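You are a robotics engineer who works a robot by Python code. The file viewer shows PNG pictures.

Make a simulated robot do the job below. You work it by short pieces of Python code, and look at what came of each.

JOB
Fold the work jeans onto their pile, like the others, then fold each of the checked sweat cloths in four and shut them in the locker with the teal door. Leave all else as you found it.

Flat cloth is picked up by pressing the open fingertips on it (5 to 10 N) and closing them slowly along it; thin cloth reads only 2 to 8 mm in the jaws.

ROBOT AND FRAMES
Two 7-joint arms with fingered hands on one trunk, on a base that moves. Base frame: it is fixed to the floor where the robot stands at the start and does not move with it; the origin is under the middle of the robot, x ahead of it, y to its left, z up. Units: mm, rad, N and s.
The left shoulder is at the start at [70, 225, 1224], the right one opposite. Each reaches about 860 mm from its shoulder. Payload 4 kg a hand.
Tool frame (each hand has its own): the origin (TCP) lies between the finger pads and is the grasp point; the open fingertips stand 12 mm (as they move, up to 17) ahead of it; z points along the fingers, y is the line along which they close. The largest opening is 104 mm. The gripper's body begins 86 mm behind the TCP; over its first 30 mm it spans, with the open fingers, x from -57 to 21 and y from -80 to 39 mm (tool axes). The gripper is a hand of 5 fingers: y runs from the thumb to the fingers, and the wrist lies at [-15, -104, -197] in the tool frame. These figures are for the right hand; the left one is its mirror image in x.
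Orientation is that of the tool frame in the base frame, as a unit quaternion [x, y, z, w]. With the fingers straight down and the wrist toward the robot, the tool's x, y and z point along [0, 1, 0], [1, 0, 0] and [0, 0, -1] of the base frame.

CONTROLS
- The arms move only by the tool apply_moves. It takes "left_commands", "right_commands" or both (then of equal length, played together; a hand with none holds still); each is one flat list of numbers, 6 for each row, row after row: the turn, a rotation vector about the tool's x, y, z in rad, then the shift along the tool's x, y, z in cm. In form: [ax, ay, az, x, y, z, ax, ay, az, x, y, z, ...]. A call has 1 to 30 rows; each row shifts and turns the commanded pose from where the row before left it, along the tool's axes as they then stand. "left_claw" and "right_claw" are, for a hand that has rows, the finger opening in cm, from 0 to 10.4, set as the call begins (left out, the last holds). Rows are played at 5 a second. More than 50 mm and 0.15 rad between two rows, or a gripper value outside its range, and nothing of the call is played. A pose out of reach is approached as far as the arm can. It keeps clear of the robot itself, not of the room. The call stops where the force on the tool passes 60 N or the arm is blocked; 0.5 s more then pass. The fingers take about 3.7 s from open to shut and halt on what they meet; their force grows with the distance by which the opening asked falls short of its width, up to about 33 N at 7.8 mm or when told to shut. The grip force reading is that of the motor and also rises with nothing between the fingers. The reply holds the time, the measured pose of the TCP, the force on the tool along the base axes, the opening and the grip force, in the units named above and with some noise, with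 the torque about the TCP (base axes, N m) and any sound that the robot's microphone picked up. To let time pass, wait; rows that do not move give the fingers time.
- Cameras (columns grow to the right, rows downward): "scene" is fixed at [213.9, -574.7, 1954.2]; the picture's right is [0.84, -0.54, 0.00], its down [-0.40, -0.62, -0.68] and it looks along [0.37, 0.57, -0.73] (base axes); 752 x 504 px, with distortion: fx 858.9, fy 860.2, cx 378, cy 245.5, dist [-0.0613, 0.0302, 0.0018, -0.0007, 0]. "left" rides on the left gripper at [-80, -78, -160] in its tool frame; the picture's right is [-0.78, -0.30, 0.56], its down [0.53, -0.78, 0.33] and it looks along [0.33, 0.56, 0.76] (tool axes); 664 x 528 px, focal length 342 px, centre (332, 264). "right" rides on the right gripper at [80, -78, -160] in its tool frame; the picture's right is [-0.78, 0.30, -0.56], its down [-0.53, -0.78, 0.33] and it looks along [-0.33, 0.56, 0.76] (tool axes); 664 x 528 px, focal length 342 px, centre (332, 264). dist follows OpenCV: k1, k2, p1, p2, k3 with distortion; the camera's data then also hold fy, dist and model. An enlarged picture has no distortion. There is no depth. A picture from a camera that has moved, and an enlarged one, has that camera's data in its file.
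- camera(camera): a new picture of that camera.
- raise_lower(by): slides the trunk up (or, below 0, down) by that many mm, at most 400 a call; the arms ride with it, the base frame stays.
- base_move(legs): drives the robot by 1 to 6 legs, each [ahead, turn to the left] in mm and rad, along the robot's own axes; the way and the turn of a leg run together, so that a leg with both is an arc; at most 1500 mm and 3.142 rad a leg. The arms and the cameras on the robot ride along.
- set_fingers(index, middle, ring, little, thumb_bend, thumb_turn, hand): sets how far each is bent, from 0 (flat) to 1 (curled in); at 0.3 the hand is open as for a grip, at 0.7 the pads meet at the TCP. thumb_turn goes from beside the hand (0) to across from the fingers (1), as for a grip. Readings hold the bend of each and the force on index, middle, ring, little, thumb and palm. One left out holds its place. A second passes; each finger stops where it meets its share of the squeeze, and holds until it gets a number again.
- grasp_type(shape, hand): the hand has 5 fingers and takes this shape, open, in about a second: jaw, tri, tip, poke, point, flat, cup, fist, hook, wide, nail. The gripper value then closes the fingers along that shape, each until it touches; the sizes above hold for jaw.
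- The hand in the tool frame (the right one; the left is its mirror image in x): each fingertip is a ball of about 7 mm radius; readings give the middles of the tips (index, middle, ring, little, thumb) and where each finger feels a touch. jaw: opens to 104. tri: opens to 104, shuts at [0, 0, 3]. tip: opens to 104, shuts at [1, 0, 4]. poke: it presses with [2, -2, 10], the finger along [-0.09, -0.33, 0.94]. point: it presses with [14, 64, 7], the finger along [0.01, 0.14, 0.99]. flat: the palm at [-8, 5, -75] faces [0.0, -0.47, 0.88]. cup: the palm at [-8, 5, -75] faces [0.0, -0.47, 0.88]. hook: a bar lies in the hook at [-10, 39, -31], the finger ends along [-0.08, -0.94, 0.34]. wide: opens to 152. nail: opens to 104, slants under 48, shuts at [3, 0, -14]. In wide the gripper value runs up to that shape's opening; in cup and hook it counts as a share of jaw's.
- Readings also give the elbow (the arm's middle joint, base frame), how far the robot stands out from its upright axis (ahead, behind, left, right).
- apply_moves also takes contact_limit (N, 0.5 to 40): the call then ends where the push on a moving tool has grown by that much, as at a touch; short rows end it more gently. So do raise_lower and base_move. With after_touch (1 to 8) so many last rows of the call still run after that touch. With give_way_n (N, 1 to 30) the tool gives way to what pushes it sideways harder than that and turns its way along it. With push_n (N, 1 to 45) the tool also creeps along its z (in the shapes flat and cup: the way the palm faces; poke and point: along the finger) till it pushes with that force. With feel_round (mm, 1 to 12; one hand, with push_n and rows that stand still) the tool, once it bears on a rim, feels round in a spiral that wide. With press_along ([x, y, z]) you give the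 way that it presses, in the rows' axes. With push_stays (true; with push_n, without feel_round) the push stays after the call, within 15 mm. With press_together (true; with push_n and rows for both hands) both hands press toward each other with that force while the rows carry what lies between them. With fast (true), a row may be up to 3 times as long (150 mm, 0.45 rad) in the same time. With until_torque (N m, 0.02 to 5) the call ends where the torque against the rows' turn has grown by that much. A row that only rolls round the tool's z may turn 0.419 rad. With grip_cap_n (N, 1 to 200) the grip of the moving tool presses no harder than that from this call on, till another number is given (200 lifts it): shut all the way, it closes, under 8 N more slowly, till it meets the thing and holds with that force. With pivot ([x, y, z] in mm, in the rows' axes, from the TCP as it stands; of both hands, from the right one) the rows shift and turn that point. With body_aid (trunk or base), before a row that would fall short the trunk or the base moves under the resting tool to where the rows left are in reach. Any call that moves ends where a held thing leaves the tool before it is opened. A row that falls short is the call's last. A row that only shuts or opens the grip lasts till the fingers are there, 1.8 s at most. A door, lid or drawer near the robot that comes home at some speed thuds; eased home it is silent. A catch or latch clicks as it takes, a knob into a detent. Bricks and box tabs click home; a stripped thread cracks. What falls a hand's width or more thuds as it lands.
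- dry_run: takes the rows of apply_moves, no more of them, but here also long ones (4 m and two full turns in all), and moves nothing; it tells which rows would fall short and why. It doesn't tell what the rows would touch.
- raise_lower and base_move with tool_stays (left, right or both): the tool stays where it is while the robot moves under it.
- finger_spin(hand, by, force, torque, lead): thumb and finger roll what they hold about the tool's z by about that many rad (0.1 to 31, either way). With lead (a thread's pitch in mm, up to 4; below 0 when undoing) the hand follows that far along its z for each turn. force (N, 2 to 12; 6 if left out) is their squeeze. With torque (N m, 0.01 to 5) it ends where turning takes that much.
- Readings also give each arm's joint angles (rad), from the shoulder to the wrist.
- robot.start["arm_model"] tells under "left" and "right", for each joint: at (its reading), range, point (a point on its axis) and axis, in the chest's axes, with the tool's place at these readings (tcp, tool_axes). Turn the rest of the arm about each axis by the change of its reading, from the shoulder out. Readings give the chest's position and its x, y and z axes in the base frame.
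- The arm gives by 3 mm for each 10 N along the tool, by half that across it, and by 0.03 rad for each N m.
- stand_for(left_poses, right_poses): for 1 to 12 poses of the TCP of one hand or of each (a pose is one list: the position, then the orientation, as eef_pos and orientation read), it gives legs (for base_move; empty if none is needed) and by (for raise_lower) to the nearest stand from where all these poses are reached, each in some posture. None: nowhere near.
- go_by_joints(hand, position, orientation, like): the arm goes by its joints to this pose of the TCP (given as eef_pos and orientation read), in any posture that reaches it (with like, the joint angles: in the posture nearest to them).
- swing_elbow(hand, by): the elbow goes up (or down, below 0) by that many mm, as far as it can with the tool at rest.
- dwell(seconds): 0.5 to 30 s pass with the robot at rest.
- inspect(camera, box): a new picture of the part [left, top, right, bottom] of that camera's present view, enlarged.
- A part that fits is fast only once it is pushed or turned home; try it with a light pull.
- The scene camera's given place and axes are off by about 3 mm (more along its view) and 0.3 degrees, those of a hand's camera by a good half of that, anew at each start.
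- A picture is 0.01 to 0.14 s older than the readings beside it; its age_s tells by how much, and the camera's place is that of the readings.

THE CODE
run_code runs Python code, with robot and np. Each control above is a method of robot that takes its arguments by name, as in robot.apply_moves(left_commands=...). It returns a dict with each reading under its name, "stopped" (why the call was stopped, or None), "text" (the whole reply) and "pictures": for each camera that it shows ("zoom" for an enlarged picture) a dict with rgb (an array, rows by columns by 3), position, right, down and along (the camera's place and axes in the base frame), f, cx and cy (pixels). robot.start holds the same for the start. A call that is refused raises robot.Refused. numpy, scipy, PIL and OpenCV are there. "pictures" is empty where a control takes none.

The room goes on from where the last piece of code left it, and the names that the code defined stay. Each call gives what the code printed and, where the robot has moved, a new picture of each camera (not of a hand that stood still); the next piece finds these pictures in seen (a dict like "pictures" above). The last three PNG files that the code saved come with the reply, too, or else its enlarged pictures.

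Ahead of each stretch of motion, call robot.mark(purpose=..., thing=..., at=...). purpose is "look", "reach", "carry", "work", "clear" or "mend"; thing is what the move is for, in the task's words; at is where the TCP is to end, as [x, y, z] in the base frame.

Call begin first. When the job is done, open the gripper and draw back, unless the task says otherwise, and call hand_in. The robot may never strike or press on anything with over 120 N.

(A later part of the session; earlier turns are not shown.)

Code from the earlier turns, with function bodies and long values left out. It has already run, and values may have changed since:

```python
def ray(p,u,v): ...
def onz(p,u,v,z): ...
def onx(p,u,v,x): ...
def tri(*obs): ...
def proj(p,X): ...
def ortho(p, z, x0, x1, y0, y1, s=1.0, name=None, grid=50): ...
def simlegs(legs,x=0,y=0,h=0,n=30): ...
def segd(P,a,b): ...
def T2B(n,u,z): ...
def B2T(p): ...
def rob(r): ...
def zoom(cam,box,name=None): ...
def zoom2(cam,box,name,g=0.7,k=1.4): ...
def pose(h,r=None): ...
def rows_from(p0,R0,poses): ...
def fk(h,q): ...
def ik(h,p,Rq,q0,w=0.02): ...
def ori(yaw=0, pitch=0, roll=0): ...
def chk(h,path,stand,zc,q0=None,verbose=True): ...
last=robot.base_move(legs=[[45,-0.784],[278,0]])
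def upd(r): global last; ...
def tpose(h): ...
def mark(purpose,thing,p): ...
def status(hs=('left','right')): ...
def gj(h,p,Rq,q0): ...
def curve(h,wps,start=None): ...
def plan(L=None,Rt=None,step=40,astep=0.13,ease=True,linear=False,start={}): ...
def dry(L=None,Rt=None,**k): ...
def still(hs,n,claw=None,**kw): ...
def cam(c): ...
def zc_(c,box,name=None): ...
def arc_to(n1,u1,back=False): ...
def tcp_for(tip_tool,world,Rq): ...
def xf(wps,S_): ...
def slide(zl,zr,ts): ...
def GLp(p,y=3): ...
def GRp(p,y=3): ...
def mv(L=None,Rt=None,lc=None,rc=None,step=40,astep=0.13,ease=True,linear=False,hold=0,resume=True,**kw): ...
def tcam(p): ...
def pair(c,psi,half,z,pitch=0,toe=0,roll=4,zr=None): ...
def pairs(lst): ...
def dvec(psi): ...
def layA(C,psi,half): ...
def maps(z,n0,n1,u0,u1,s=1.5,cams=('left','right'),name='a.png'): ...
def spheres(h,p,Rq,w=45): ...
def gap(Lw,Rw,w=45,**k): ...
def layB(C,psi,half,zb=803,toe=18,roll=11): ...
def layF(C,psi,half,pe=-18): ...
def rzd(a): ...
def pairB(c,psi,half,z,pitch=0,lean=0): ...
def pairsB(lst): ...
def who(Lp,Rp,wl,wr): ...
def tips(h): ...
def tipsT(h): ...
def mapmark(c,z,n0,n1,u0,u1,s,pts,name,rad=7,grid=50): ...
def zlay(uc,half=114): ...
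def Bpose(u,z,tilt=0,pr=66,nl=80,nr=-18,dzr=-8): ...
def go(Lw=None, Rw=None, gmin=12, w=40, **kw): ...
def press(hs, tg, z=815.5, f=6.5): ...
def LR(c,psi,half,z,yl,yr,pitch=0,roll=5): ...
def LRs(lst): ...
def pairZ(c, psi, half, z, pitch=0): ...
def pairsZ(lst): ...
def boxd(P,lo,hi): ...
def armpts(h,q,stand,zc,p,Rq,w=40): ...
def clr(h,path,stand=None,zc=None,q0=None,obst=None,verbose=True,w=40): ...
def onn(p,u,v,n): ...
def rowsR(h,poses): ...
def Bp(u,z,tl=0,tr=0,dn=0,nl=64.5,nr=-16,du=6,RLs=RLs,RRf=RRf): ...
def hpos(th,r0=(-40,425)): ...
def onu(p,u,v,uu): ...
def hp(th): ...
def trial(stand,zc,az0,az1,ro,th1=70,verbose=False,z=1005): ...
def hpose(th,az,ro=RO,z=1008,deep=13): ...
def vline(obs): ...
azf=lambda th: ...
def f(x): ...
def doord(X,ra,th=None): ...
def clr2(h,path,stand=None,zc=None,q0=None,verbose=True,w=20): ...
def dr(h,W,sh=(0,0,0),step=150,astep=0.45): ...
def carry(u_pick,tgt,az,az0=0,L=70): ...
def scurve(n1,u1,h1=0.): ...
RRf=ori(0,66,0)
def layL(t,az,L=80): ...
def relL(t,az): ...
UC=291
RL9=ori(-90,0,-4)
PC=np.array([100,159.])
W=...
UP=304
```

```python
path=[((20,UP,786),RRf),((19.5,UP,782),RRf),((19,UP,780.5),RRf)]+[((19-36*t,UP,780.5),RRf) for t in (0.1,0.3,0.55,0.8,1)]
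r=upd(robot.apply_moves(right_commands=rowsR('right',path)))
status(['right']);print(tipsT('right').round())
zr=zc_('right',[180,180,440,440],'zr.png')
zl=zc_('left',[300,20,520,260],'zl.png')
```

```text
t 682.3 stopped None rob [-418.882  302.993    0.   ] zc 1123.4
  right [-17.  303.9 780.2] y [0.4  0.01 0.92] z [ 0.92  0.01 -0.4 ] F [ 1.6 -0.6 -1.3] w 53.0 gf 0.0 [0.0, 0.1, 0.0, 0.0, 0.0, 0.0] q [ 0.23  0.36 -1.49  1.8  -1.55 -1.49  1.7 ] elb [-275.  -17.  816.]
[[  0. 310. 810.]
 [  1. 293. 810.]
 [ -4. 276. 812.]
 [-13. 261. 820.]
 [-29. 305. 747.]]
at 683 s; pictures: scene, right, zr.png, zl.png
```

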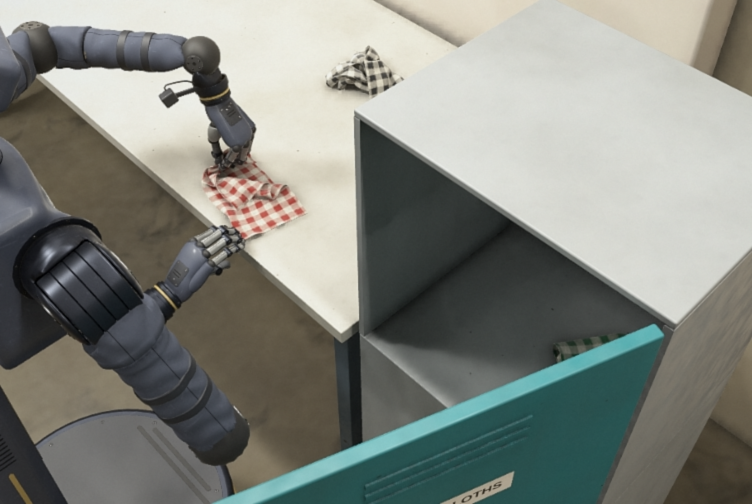

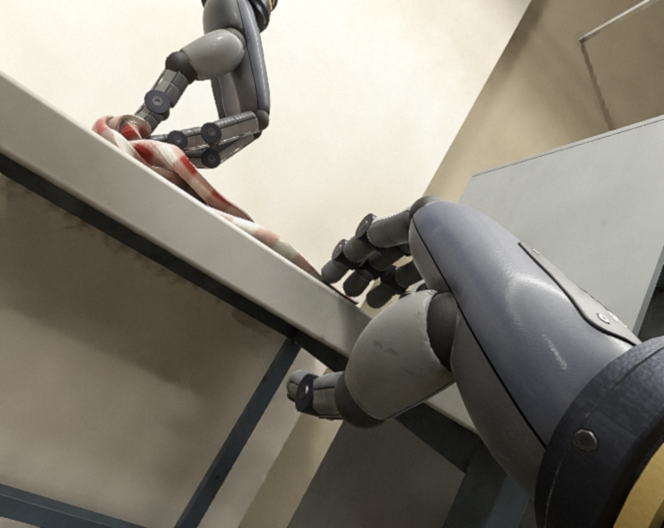

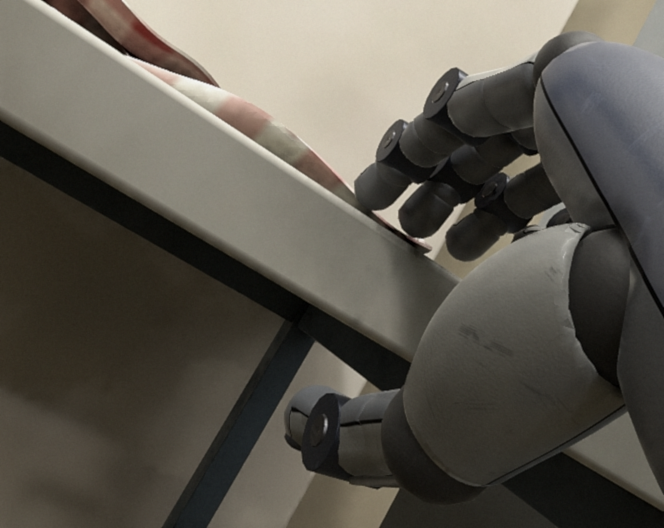

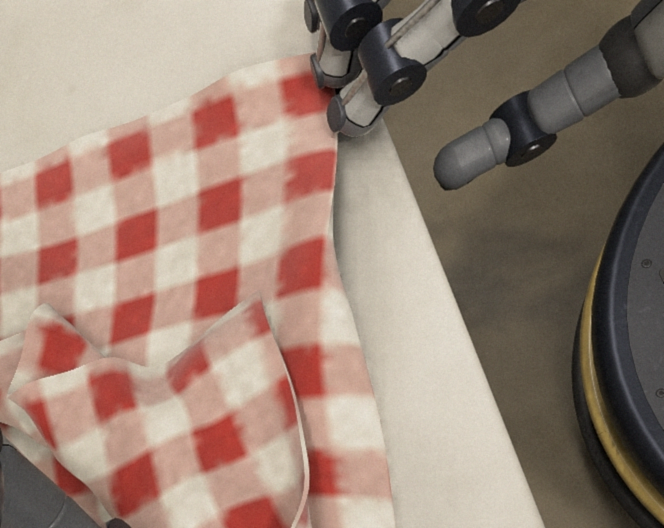

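```python
r=go(None,[((-13,UP,789),RRf),((3,UP,790),RRf),((8,UP,781),RRf)],step=10)
dn_=list(map(float,RRf.inv().apply([0,0,-1])))
r=still(['right'],3,push_n=4,press_along=dn_);status(['right']);print(tipsT('right').round())
zl=zc_('left',[300,20,520,260],'zl.png')
```

```text
t 685.7 stopped None rob [-418.882  302.993    0.   ] zc 1123.4
  right [  7.6 303.6 777.8] y [ 0.41 -0.    0.91] z [ 0.91 -0.   -0.41] F [ 1.4 -0.2  2.7] w 55.4 gf 0.0 [0.0, 0.0, 0.0, 0.0, 0.0, 0.1] q [ 0.27  0.35 -1.47  1.77 -1.51 -1.47  1.72] elb [-262.  -13.  819.]
[[ 25. 309. 808.]
 [ 26. 293. 809.]
 [ 21. 276. 809.]
 [ 11. 261. 817.]
 [ -4. 305. 745.]]
at 686 s; pictures: scene, right, zl.png
```

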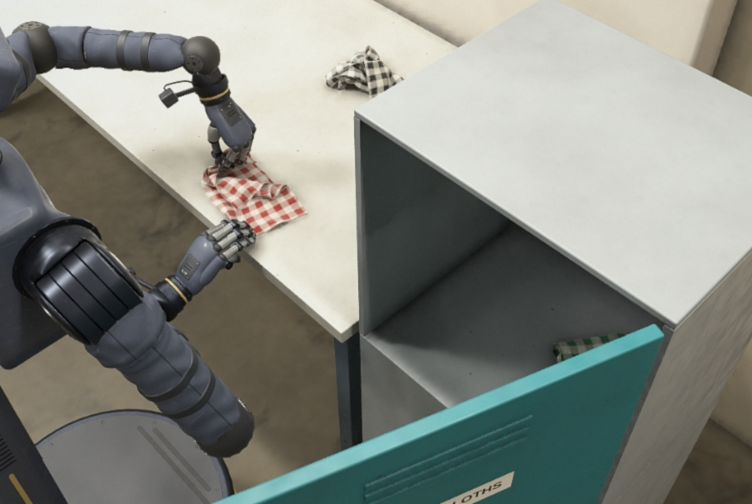

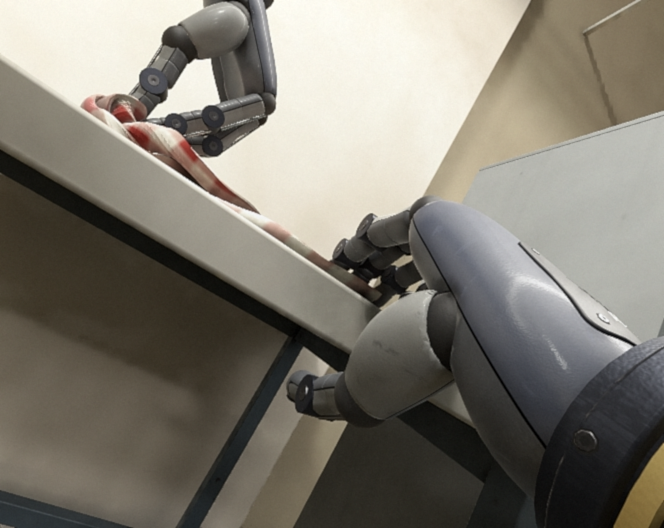

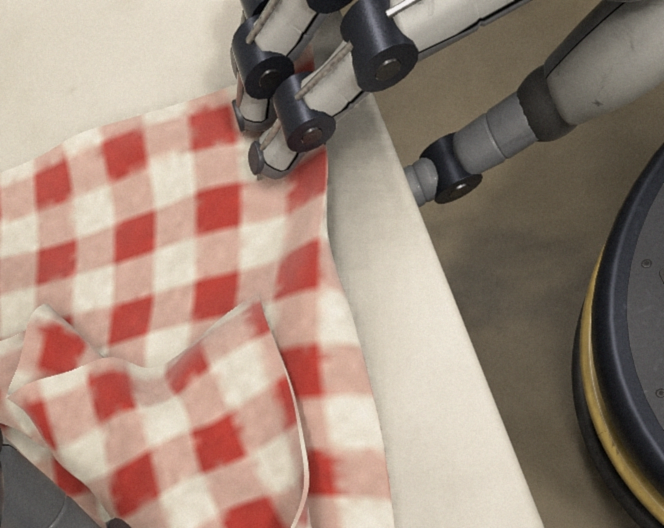

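```python
path=[((7.6-27*t,UP,777.3),RRf) for t in (0.12,0.35,0.6,0.85,1)]
r=upd(robot.apply_moves(right_commands=rowsR('right',path)))
status(['right']);print(tipsT('right').round())
zr=zc_('right',[180,180,440,440],'zr.png')
zl=zc_('left',[300,20,520,260],'zl.png')
```

```text
t 688.5 stopped None rob [-418.882  302.993    0.   ] zc 1123.4
  right [-18.6 304.6 778.6] y [ 0.41 -0.    0.91] z [ 0.91  0.   -0.41] F [3.6 0.  3.4] w 54.0 gf 0.0 [0.0, 0.1, 0.0, 0.0, 0.1, 0.0] q [ 0.22  0.35 -1.49  1.8  -1.56 -1.5   1.7 ] elb [-276.  -15.  815.]
[[ -1. 311. 808.]
 [ -2. 293. 808.]
 [ -5. 277. 810.]
 [-15. 262. 818.]
 [-31. 306. 746.]]
at 688 s; pictures: scene, right, zr.png, zl.png
```

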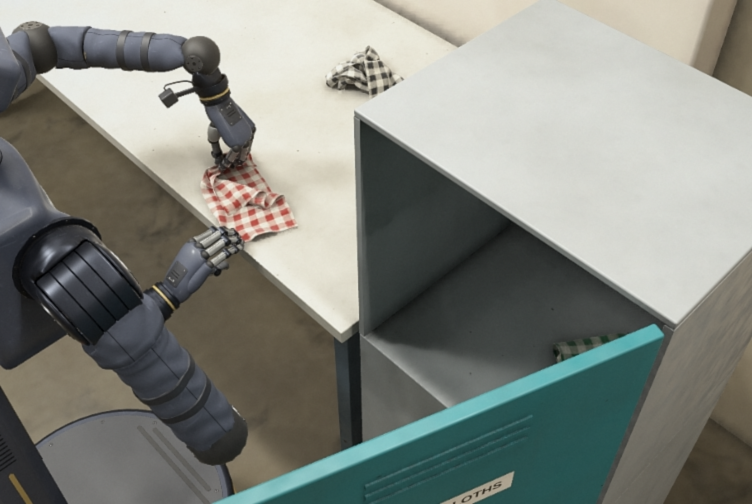

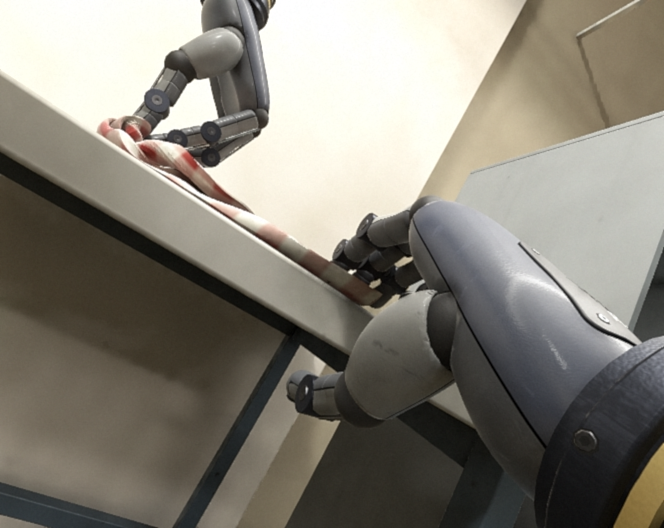

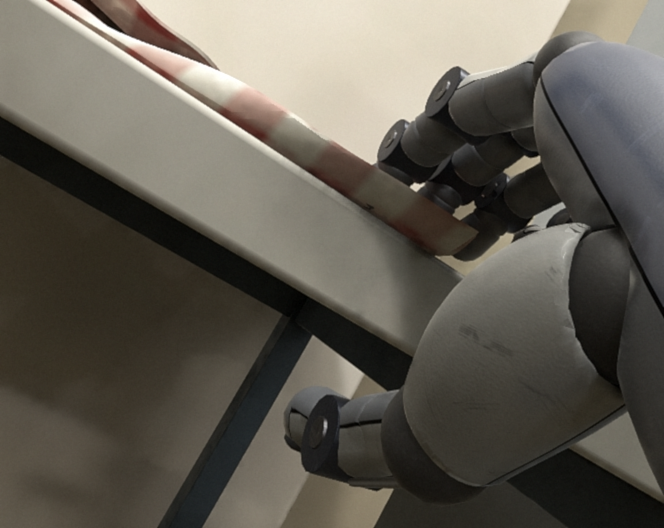

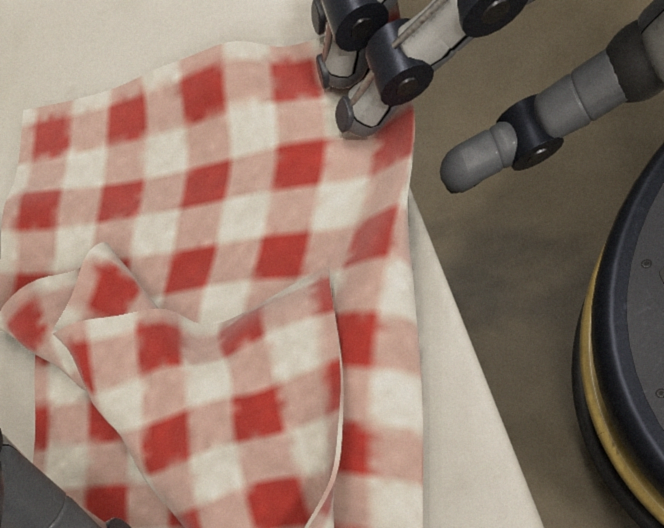

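```python
path=[]
for i in range(1,14):
    k=max(7.5,34.5-2.8*i);t=(34.5-k)/27
    nf=-2-7*t;zf=807.6+(2.5 if k<10 else 0)
    path.append(((nf-(0.407*k+3.6),UP,zf-(0.914*k-1.6)+ (2 if i>10 else 0)),RRf))
print([tuple(np.round(p[0],1)) for p in path])
r=upd(robot.apply_moves(right_commands=rowsR('right',path),right_claw=0))
status(['right']);print(tipsT('right').round())
zr=zc_('right',[180,180,440,440],'zr.png')
zl=zc_('left',[300,20,520,260],'zl.png')
```

```text
[(np.float64(-19.2), np.float64(304.0), np.float64(780.2)), (np.float64(-18.8), np.float64(304.0), np.float64(782.8)), (np.float64(-18.4), np.float64(304.0), np.float64(785.3)), (np.float64(-18.0), np.float64(304.0), np.float64(787.9)), (np.float64(-17.6), np.float64(304.0), np.float64(790.5)), (np.float64(-17.2), np.float64(304.0), np.float64(793.0)), (np.float64(-16.7), np.float64(304.0), np.float64(795.6)), (np.float64(-16.3), np.float64(304.0), np.float64(798.1)), (np.float64(-15.9), np.float64(304.0), np.float64(803.2)), (np.float64(-15.7), np.float64(304.0), np.float64(804.8)), (np.float64(-15.7), np.float64(304.0), np.float64(806.8)), (np.float64(-15.7), np.float64(304.0), np.float64(806.8)), (np.float64(-15.7), np.float64(304.0), np.float64(806.8))]
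t 691.6 stopped None rob [-418.882  302.993    0.   ] zc 1123.4
  right [-16.4 303.8 804.7] y [ 0.41 -0.    0.91] z [ 0.91 -0.   -0.41] F [ 1.6 -1.  -2.1] w 21.4 gf 32.9 [0.0, 0.0, 0.0, 0.1, 0.1, 0.0] q [ 0.23  0.36 -1.48  1.89 -1.53 -1.48  1.62] elb [-273.  -18.  817.]
[[ -0. 309. 830.]
 [  0. 293. 833.]
 [ -8. 276. 822.]
 [-24. 261. 816.]
 [-14. 304. 807.]]
at 692 s; pictures: scene, right, zr.png, zl.png
```

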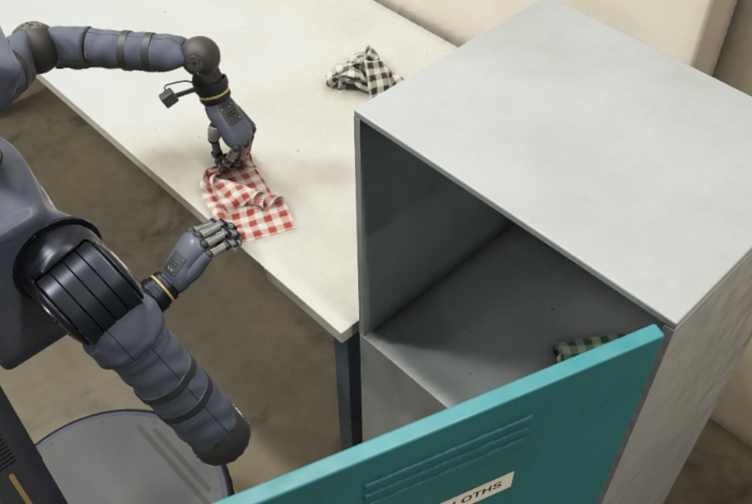

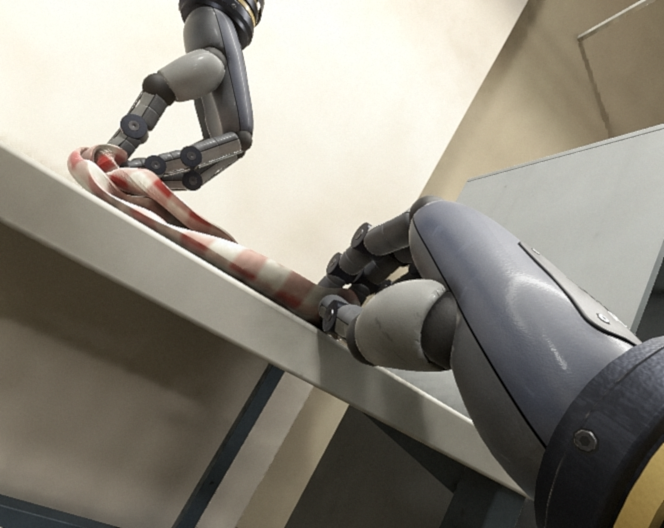

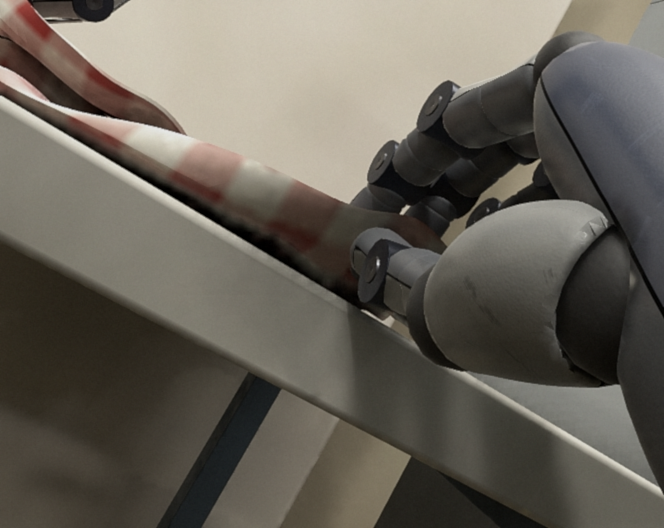

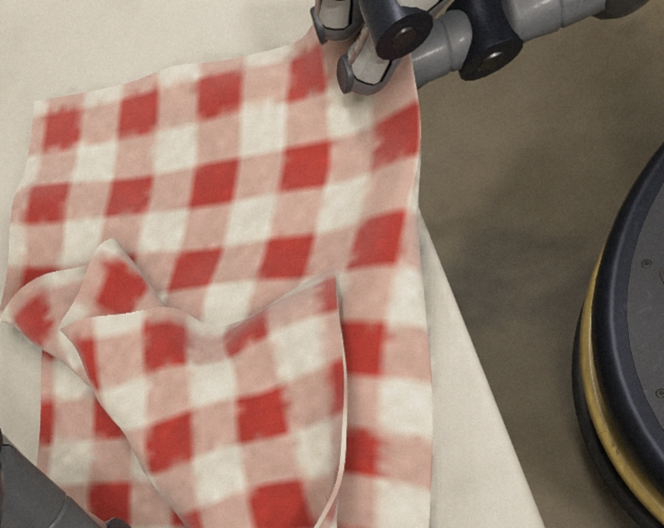

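```python
path=[((-16,UP,807+min(i,3)),RRf) for i in range(6)]
r=upd(robot.apply_moves(right_commands=rowsR('right',path),right_claw=0))
status(['right']);print(tipsT('right').round(),last['right_bend'])
zr=zc_('right',[180,180,440,440],'zr.png')
zl=zc_('left',[300,20,520,260],'zl.png')
```

```text
t 693.8 stopped None rob [-418.882  302.993    0.   ] zc 1123.4
  right [-15.5 303.6 809.7] y [0.41 0.   0.91] z [ 0.91 -0.   -0.41] F [ 1.5 -0.3 -1.5] w 12.4 gf 33.1 [0.1, 0.1, 0.0, 0.0, 0.1, 0.1] q [ 0.24  0.37 -1.47  1.9  -1.53 -1.48  1.6 ] elb [-273.  -19.  817.]
[[ -5. 308. 826.]
 [ -6. 293. 826.]
 [ -8. 276. 826.]
 [-18. 261. 834.]
 [-13. 305. 817.]] [0.61, 0.62, 0.62, 0.62, 0.71, 1.0]
at 694 s; pictures: scene, right, zr.png, zl.png
```

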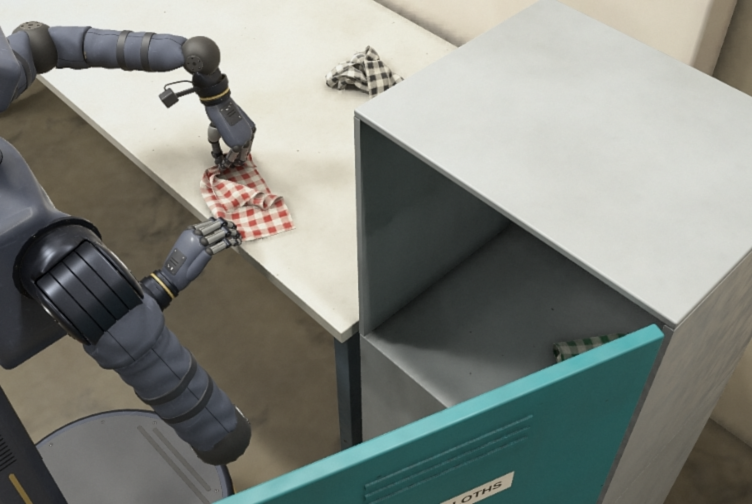

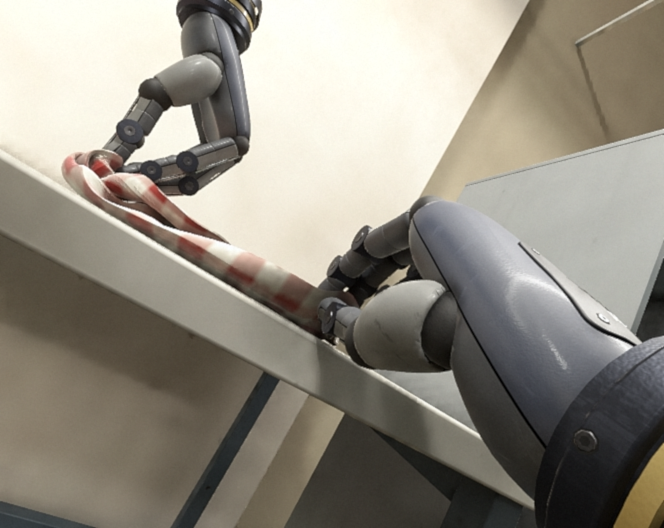

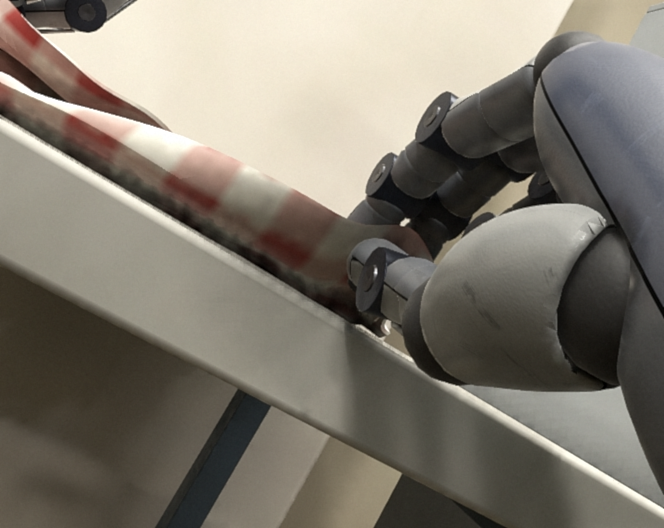

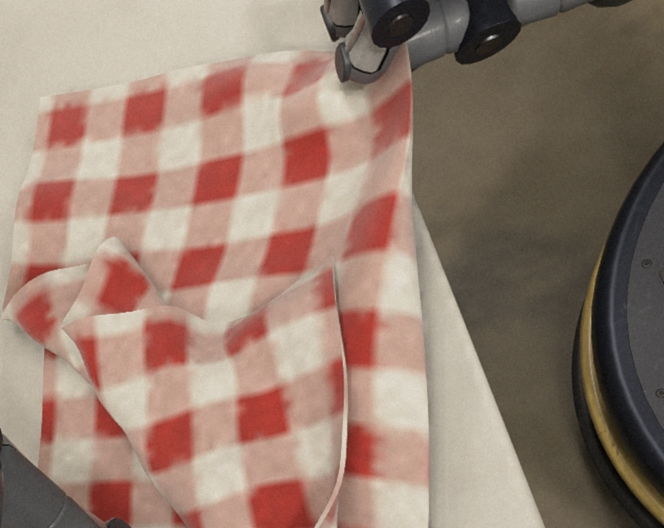

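```python
mark('work','red checked sweat cloth',(-62,UC-112,962))
upd(robot.base_move(legs=[[-68,0]],tool_stays='both'));status()
Lw=[((85,450,880),ori(-75,-14,-4)),((60,430,940),ori(-68,-8,-4)),((15,408,968),ori(-60,-4,-4))]
Rw=[((5,280,865),ori(0,52,0)),((25,222,930),ori(4,22,2)),((15,186,968),ori(7,-8,4))]
print(gap(Lw,Rw,20))
r=go(Lw,Rw,step=26,w=20);status()
zs=zc_('scene',[170,110,370,290],'zs.png')
```

```text
t 695.7 stopped None rob [-4.88195e+02  3.03834e+02  4.00000e-03] zc 1123.3
  left [ 89.5 451.5 833.5] y [ 0.2  -0.93 -0.31] z [-0.13  0.28 -0.95] F [ 0.8 -3.2  0. ] w 0.0 gf 33.3 [0.0, 0.0, 0.0, 0.0, 0.1, 0.1] q [ 1.32  0.55 -1.38  1.3   1.6  -1.34 -0.63] elb [-135.  687. 1055.]
  right [-15.6 303.3 809.9] y [0.4  0.   0.92] z [ 0.92 -0.   -0.4 ] F [ 1.   0.1 -2.1] w 12.4 gf 33.1 [0.0, 0.1, 0.0, 0.0, 0.0, 0.1] q [ 0.34  0.35 -1.39  1.8  -1.42 -1.39  1.65] elb [-306.  -13.  826.]
119
t 698.8 stopped None rob [-4.88078e+02  3.03913e+02  4.00000e-03] zc 1122.7
  left [ 14.8 407.6 968.8] y [ 0.5  -0.86 -0.07] z [-0.1   0.02 -1.  ] F [ 3.1 -3.8  2.3] w 0.0 gf 33.4 [0.0, 0.0, 0.0, 0.0, 0.1, 0.1] q [ 1.42  0.78 -1.22  1.85  1.59 -1.25  0.03] elb [-173.  750. 1092.]
  right [ 14.6 186.9 968.7] y [ 0.98  0.13 -0.14] z [-0.15  0.05 -0.99] F [-0.6  5.1 -1.5] w 12.2 gf 32.8 [0.1, 0.0, 0.0, 0.0, 0.1, 0.0] q [ 0.97  0.46 -0.62  2.04  0.82 -1.99  0.83] elb [-158.  -55.  965.]
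at 699 s; pictures: scene, right, left, zs.png
```

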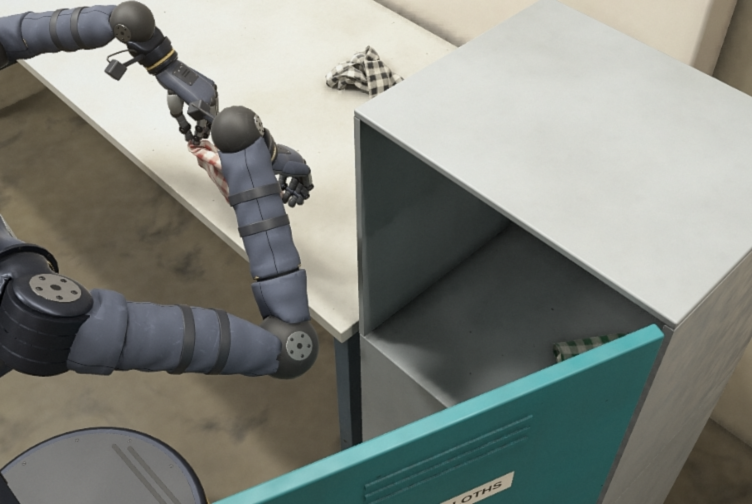

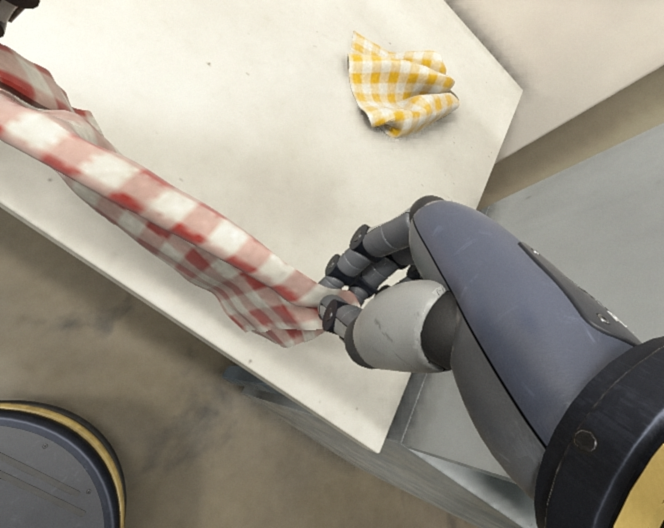

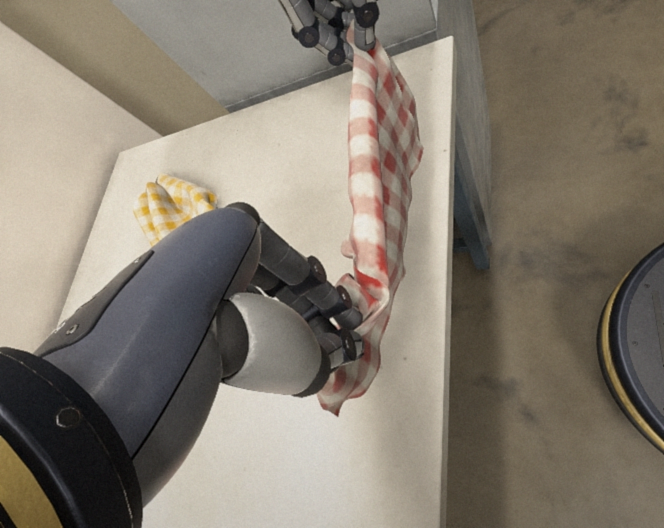

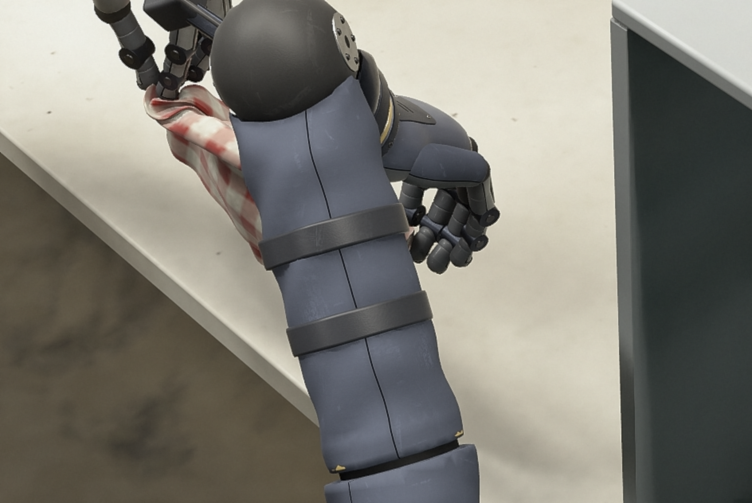

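```python
zr=zc_('right',[0,20,350,360],'zr.png')
zl=zc_('left',[280,180,470,430],'zl.png')
```

```text
at 700 s; pictures: zr.png, zl.png
```

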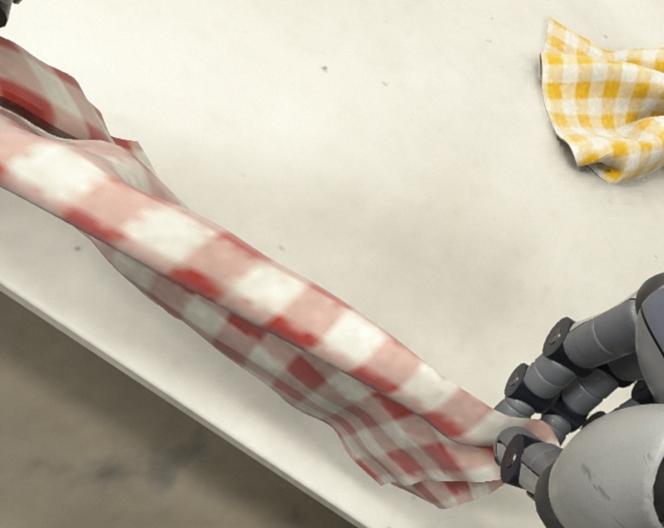

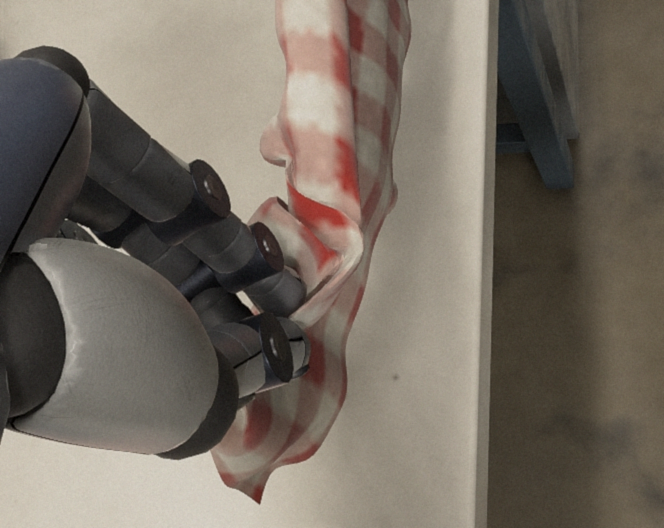

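```python
HF=107
seq=[(-50,958,-8),(-64,914,-10),(-20,892,-12),(36,866,-14),(70,828,-16)]
Lw=[((n,UC+6+HF,z),ori(-55,p*0.6,-4+p*0.5)) for n,z,p in seq]
Rw=[((n,UC+6-HF,z),ori(7,p,4)) for n,z,p in seq]
print(dr('left',Lw,step=40,astep=0.15),dr('right',Rw,step=40,astep=0.15),gap(Lw,Rw,20))
q,o=clr2('right',Rw)
```

```text
(7, ['every row is in reach']) (7, ['every row is in reach']) 124
[-50 190 958] 0.0 0.0 [ 0.99  0.58 -0.74  2.27  0.94 -1.98  1.08] elb [-173.  -90.  979.] wall 119 floor 203 door 245 table 143
[-64 190 914] 0.0 0.0 [ 0.88  0.62 -0.79  2.3   0.87 -1.91  1.09] elb [-194. -100.  957.] wall 132 floor 205 door 229 table 103
[-20 190 892] 0.0 0.0 [ 0.89  0.6  -0.82  2.12  0.84 -1.81  0.98] elb [-190.  -94.  956.] wall 106 floor 185 door 236 table 74
[ 36 190 866] 0.0 0.0 [ 0.92  0.54 -0.85  1.87  0.82 -1.7   0.85] elb [-178.  -77.  957.] wall 74 floor 173 door 255 table 47
[ 70 190 828] 0.0 0.0 [ 0.92  0.49 -0.88  1.68  0.8  -1.6   0.76] elb [-173.  -62.  951.] wall 58 floor 162 door 272 table 9
at 700 s; pictures: scene
```

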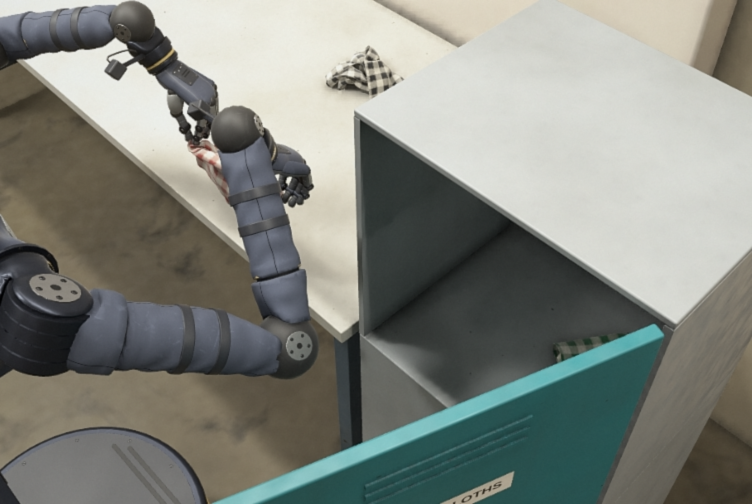

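```python
Rw=[((n-8,UC+6-HF,z),ori(7,p,4)) for n,z,p in seq]
mark('work','red checked sweat cloth',Rw[-1][0])
r=go(Lw,Rw,step=18,w=20);status()
maps(808,-80,160,130,480,s=2.6,cams=('left','right'),name='m.png')
zs=zc_('scene',[170,110,370,290],'zs.png')
```

```text
t 703.4 stopped None rob [-4.87980e+02  3.03894e+02  4.00000e-03] zc 1123.5
  left [ 70.8 404.6 826.8] y [ 0.56 -0.81 -0.17] z [-0.26  0.02 -0.96] F [-0.1 -2.7  3.6] w 0.0 gf 33.1 [0.0, 0.0, 0.0, 0.0, 0.0, 0.0] q [ 1.23  0.61 -1.33  1.46  1.55 -1.14 -0.13] elb [-152.  705. 1034.]
  right [ 62.9 189.1 827. ] y [ 0.95  0.11 -0.28] z [-0.28  0.04 -0.96] F [-0.6  2.7  0. ] w 12.2 gf 32.9 [0.0, 0.0, 0.0, 0.1, 0.1, 0.0] q [ 1.02  0.58 -1.06  1.71  0.9  -1.51  0.86] elb [-167.  -85.  982.]
at 704 s; pictures: scene, right, left, m.png, zs.png
```

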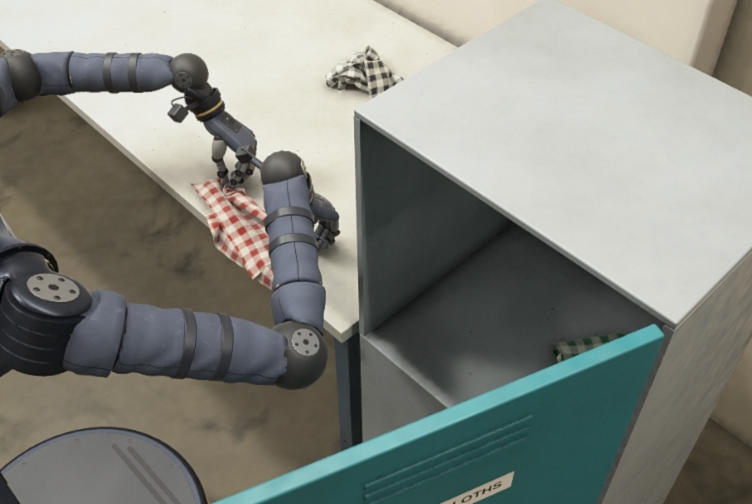

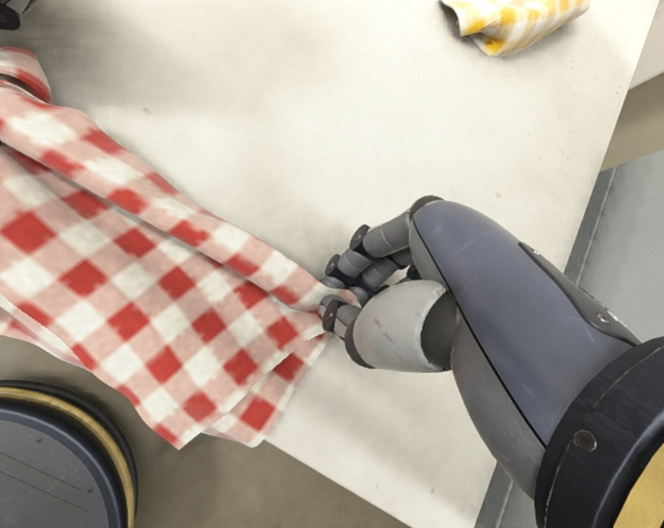

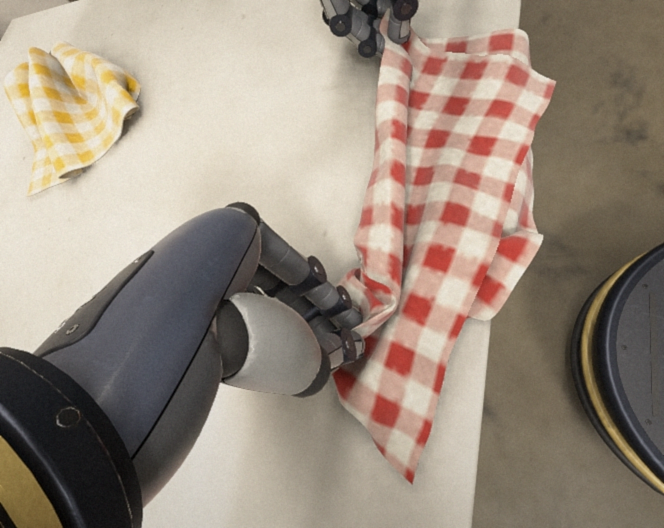

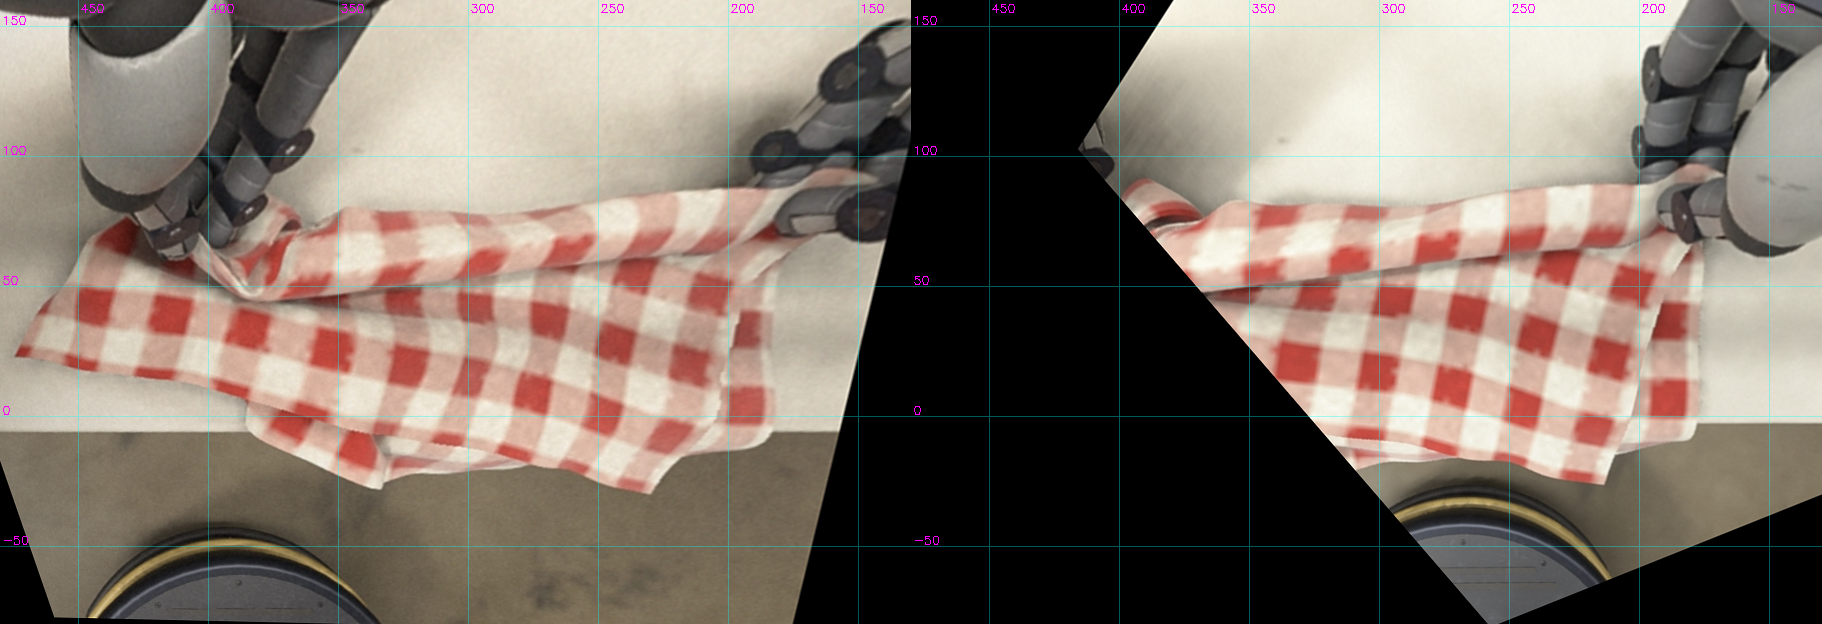

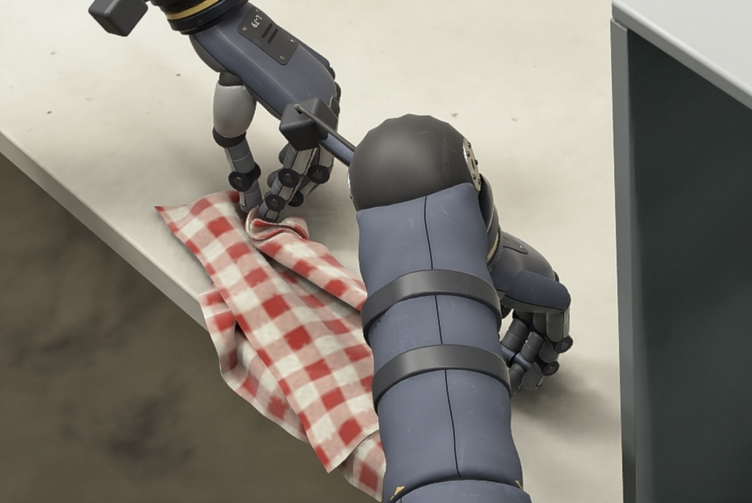

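```python
mark('mend','red checked sweat cloth',(75,420,870))
Rl=tpose('left')[1]
r=mv([((72,407,824),Rl)],None,step=4,lc=36,hold=3)
r=go([((74,412,845),Rl),((90,430,885),ori(-35,-5,-6))],None,step=18);status(['left'])
zs=zc_('scene',[180,150,290,260],'zs.png')
zl=zc_('left',[300,200,560,480],'zl.png')
zr=zc_('right',[0,20,160,260],'zr.png')
```

```text
t 706.4 stopped None rob [-4.87980e+02  3.03894e+02  4.00000e-03] zc 1124.1
  left [ 90.1 429.3 885.6] y [ 0.81 -0.57 -0.09] z [-0.13 -0.03 -0.99] F [-1.  -1.4  0.4] w 37.0 gf 0.0 [0.0, 0.0, 0.1, 0.1, 0.0, 0.0] q [ 1.33  0.74 -1.34  1.67  1.31 -1.09  0.34] elb [-168.  739. 1067.]
at 706 s; pictures: scene, left, zs.png, zl.png, zr.png
```

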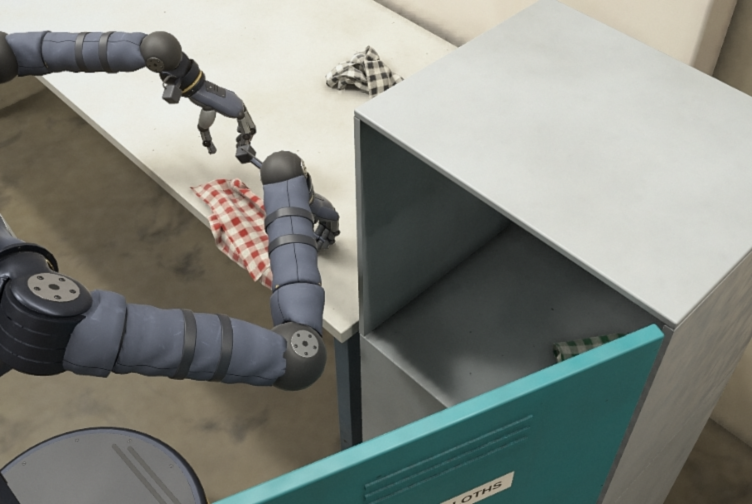

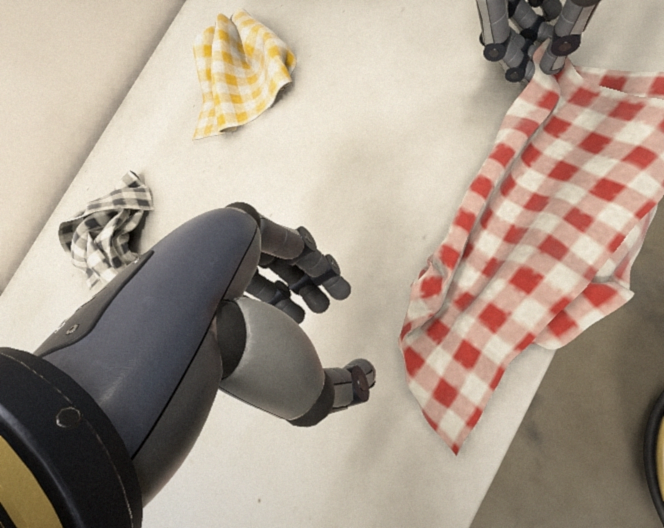

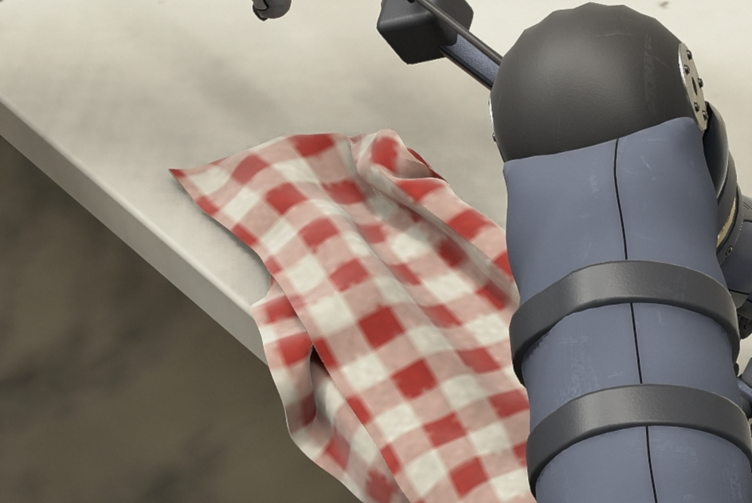

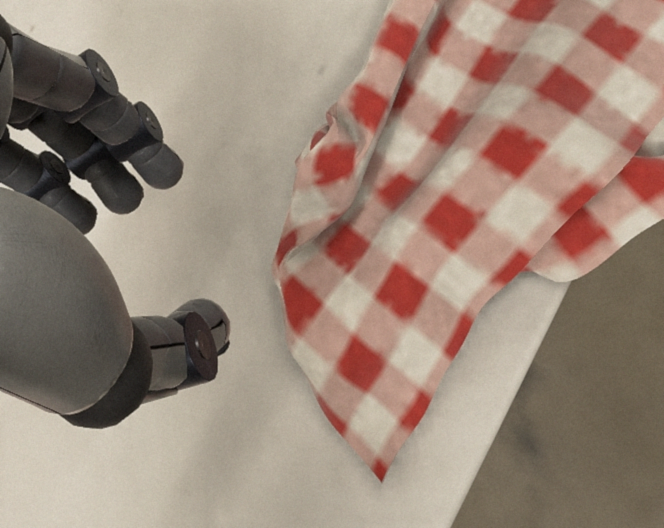

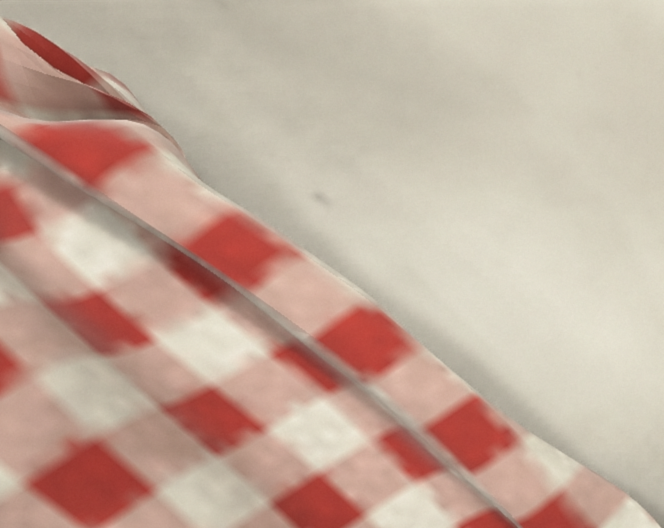

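```python
Rw=[((62,205,900),ori(7,-4,4)),((66,290,1020),ori(5,14,2)),((72,400,1092),ori(0,26,0))]
Lw=[((96,480,905),ori(-32,-3,-6)),((105,570,935),ori(-28,0,-6)),((110,650,950),ori(-25,2,-6))]
print(dr('left',Lw,step=40,astep=0.15),dr('right',Rw,step=40,astep=0.15),gap(Lw,Rw,30))
mark('mend','red checked sweat cloth',Rw[-1][0])
r=go(Lw,Rw,step=30,w=30);status()
zs=zc_('scene',[150,30,350,270],'zs.png')
```

```text
(6, ['every row is in reach']) (9, ['every row is in reach']) 133
t 709.5 stopped None rob [-4.88078e+02  3.03913e+02  4.00000e-03] zc 1122.8
  left [109.2 650.5 949.3] y [ 0.91 -0.42  0.03] z [-0.02 -0.1  -0.99] F [ 1.1 -1.   1.6] w 37.0 gf 0.1 [0.1, 0.0, 0.1, 0.0, 0.0, 0.0] q [ 1.34  1.14 -1.2   1.55  1.61 -1.06 -0.05] elb [-268.  823. 1095.]
  right [  72.2  400.6 1092.3] y [ 0.9  -0.    0.44] z [ 0.44 -0.   -0.9 ] F [-0.5  0.1 -1.5] w 12.1 gf 33.2 [0.0, 0.1, 0.0, 0.0, 0.1, 0.0] q [ 1.62  0.04 -1.31  1.73  0.53 -1.81  1.41] elb [ -86.   86. 1146.]
at 710 s; pictures: scene, right, left, zs.png
```

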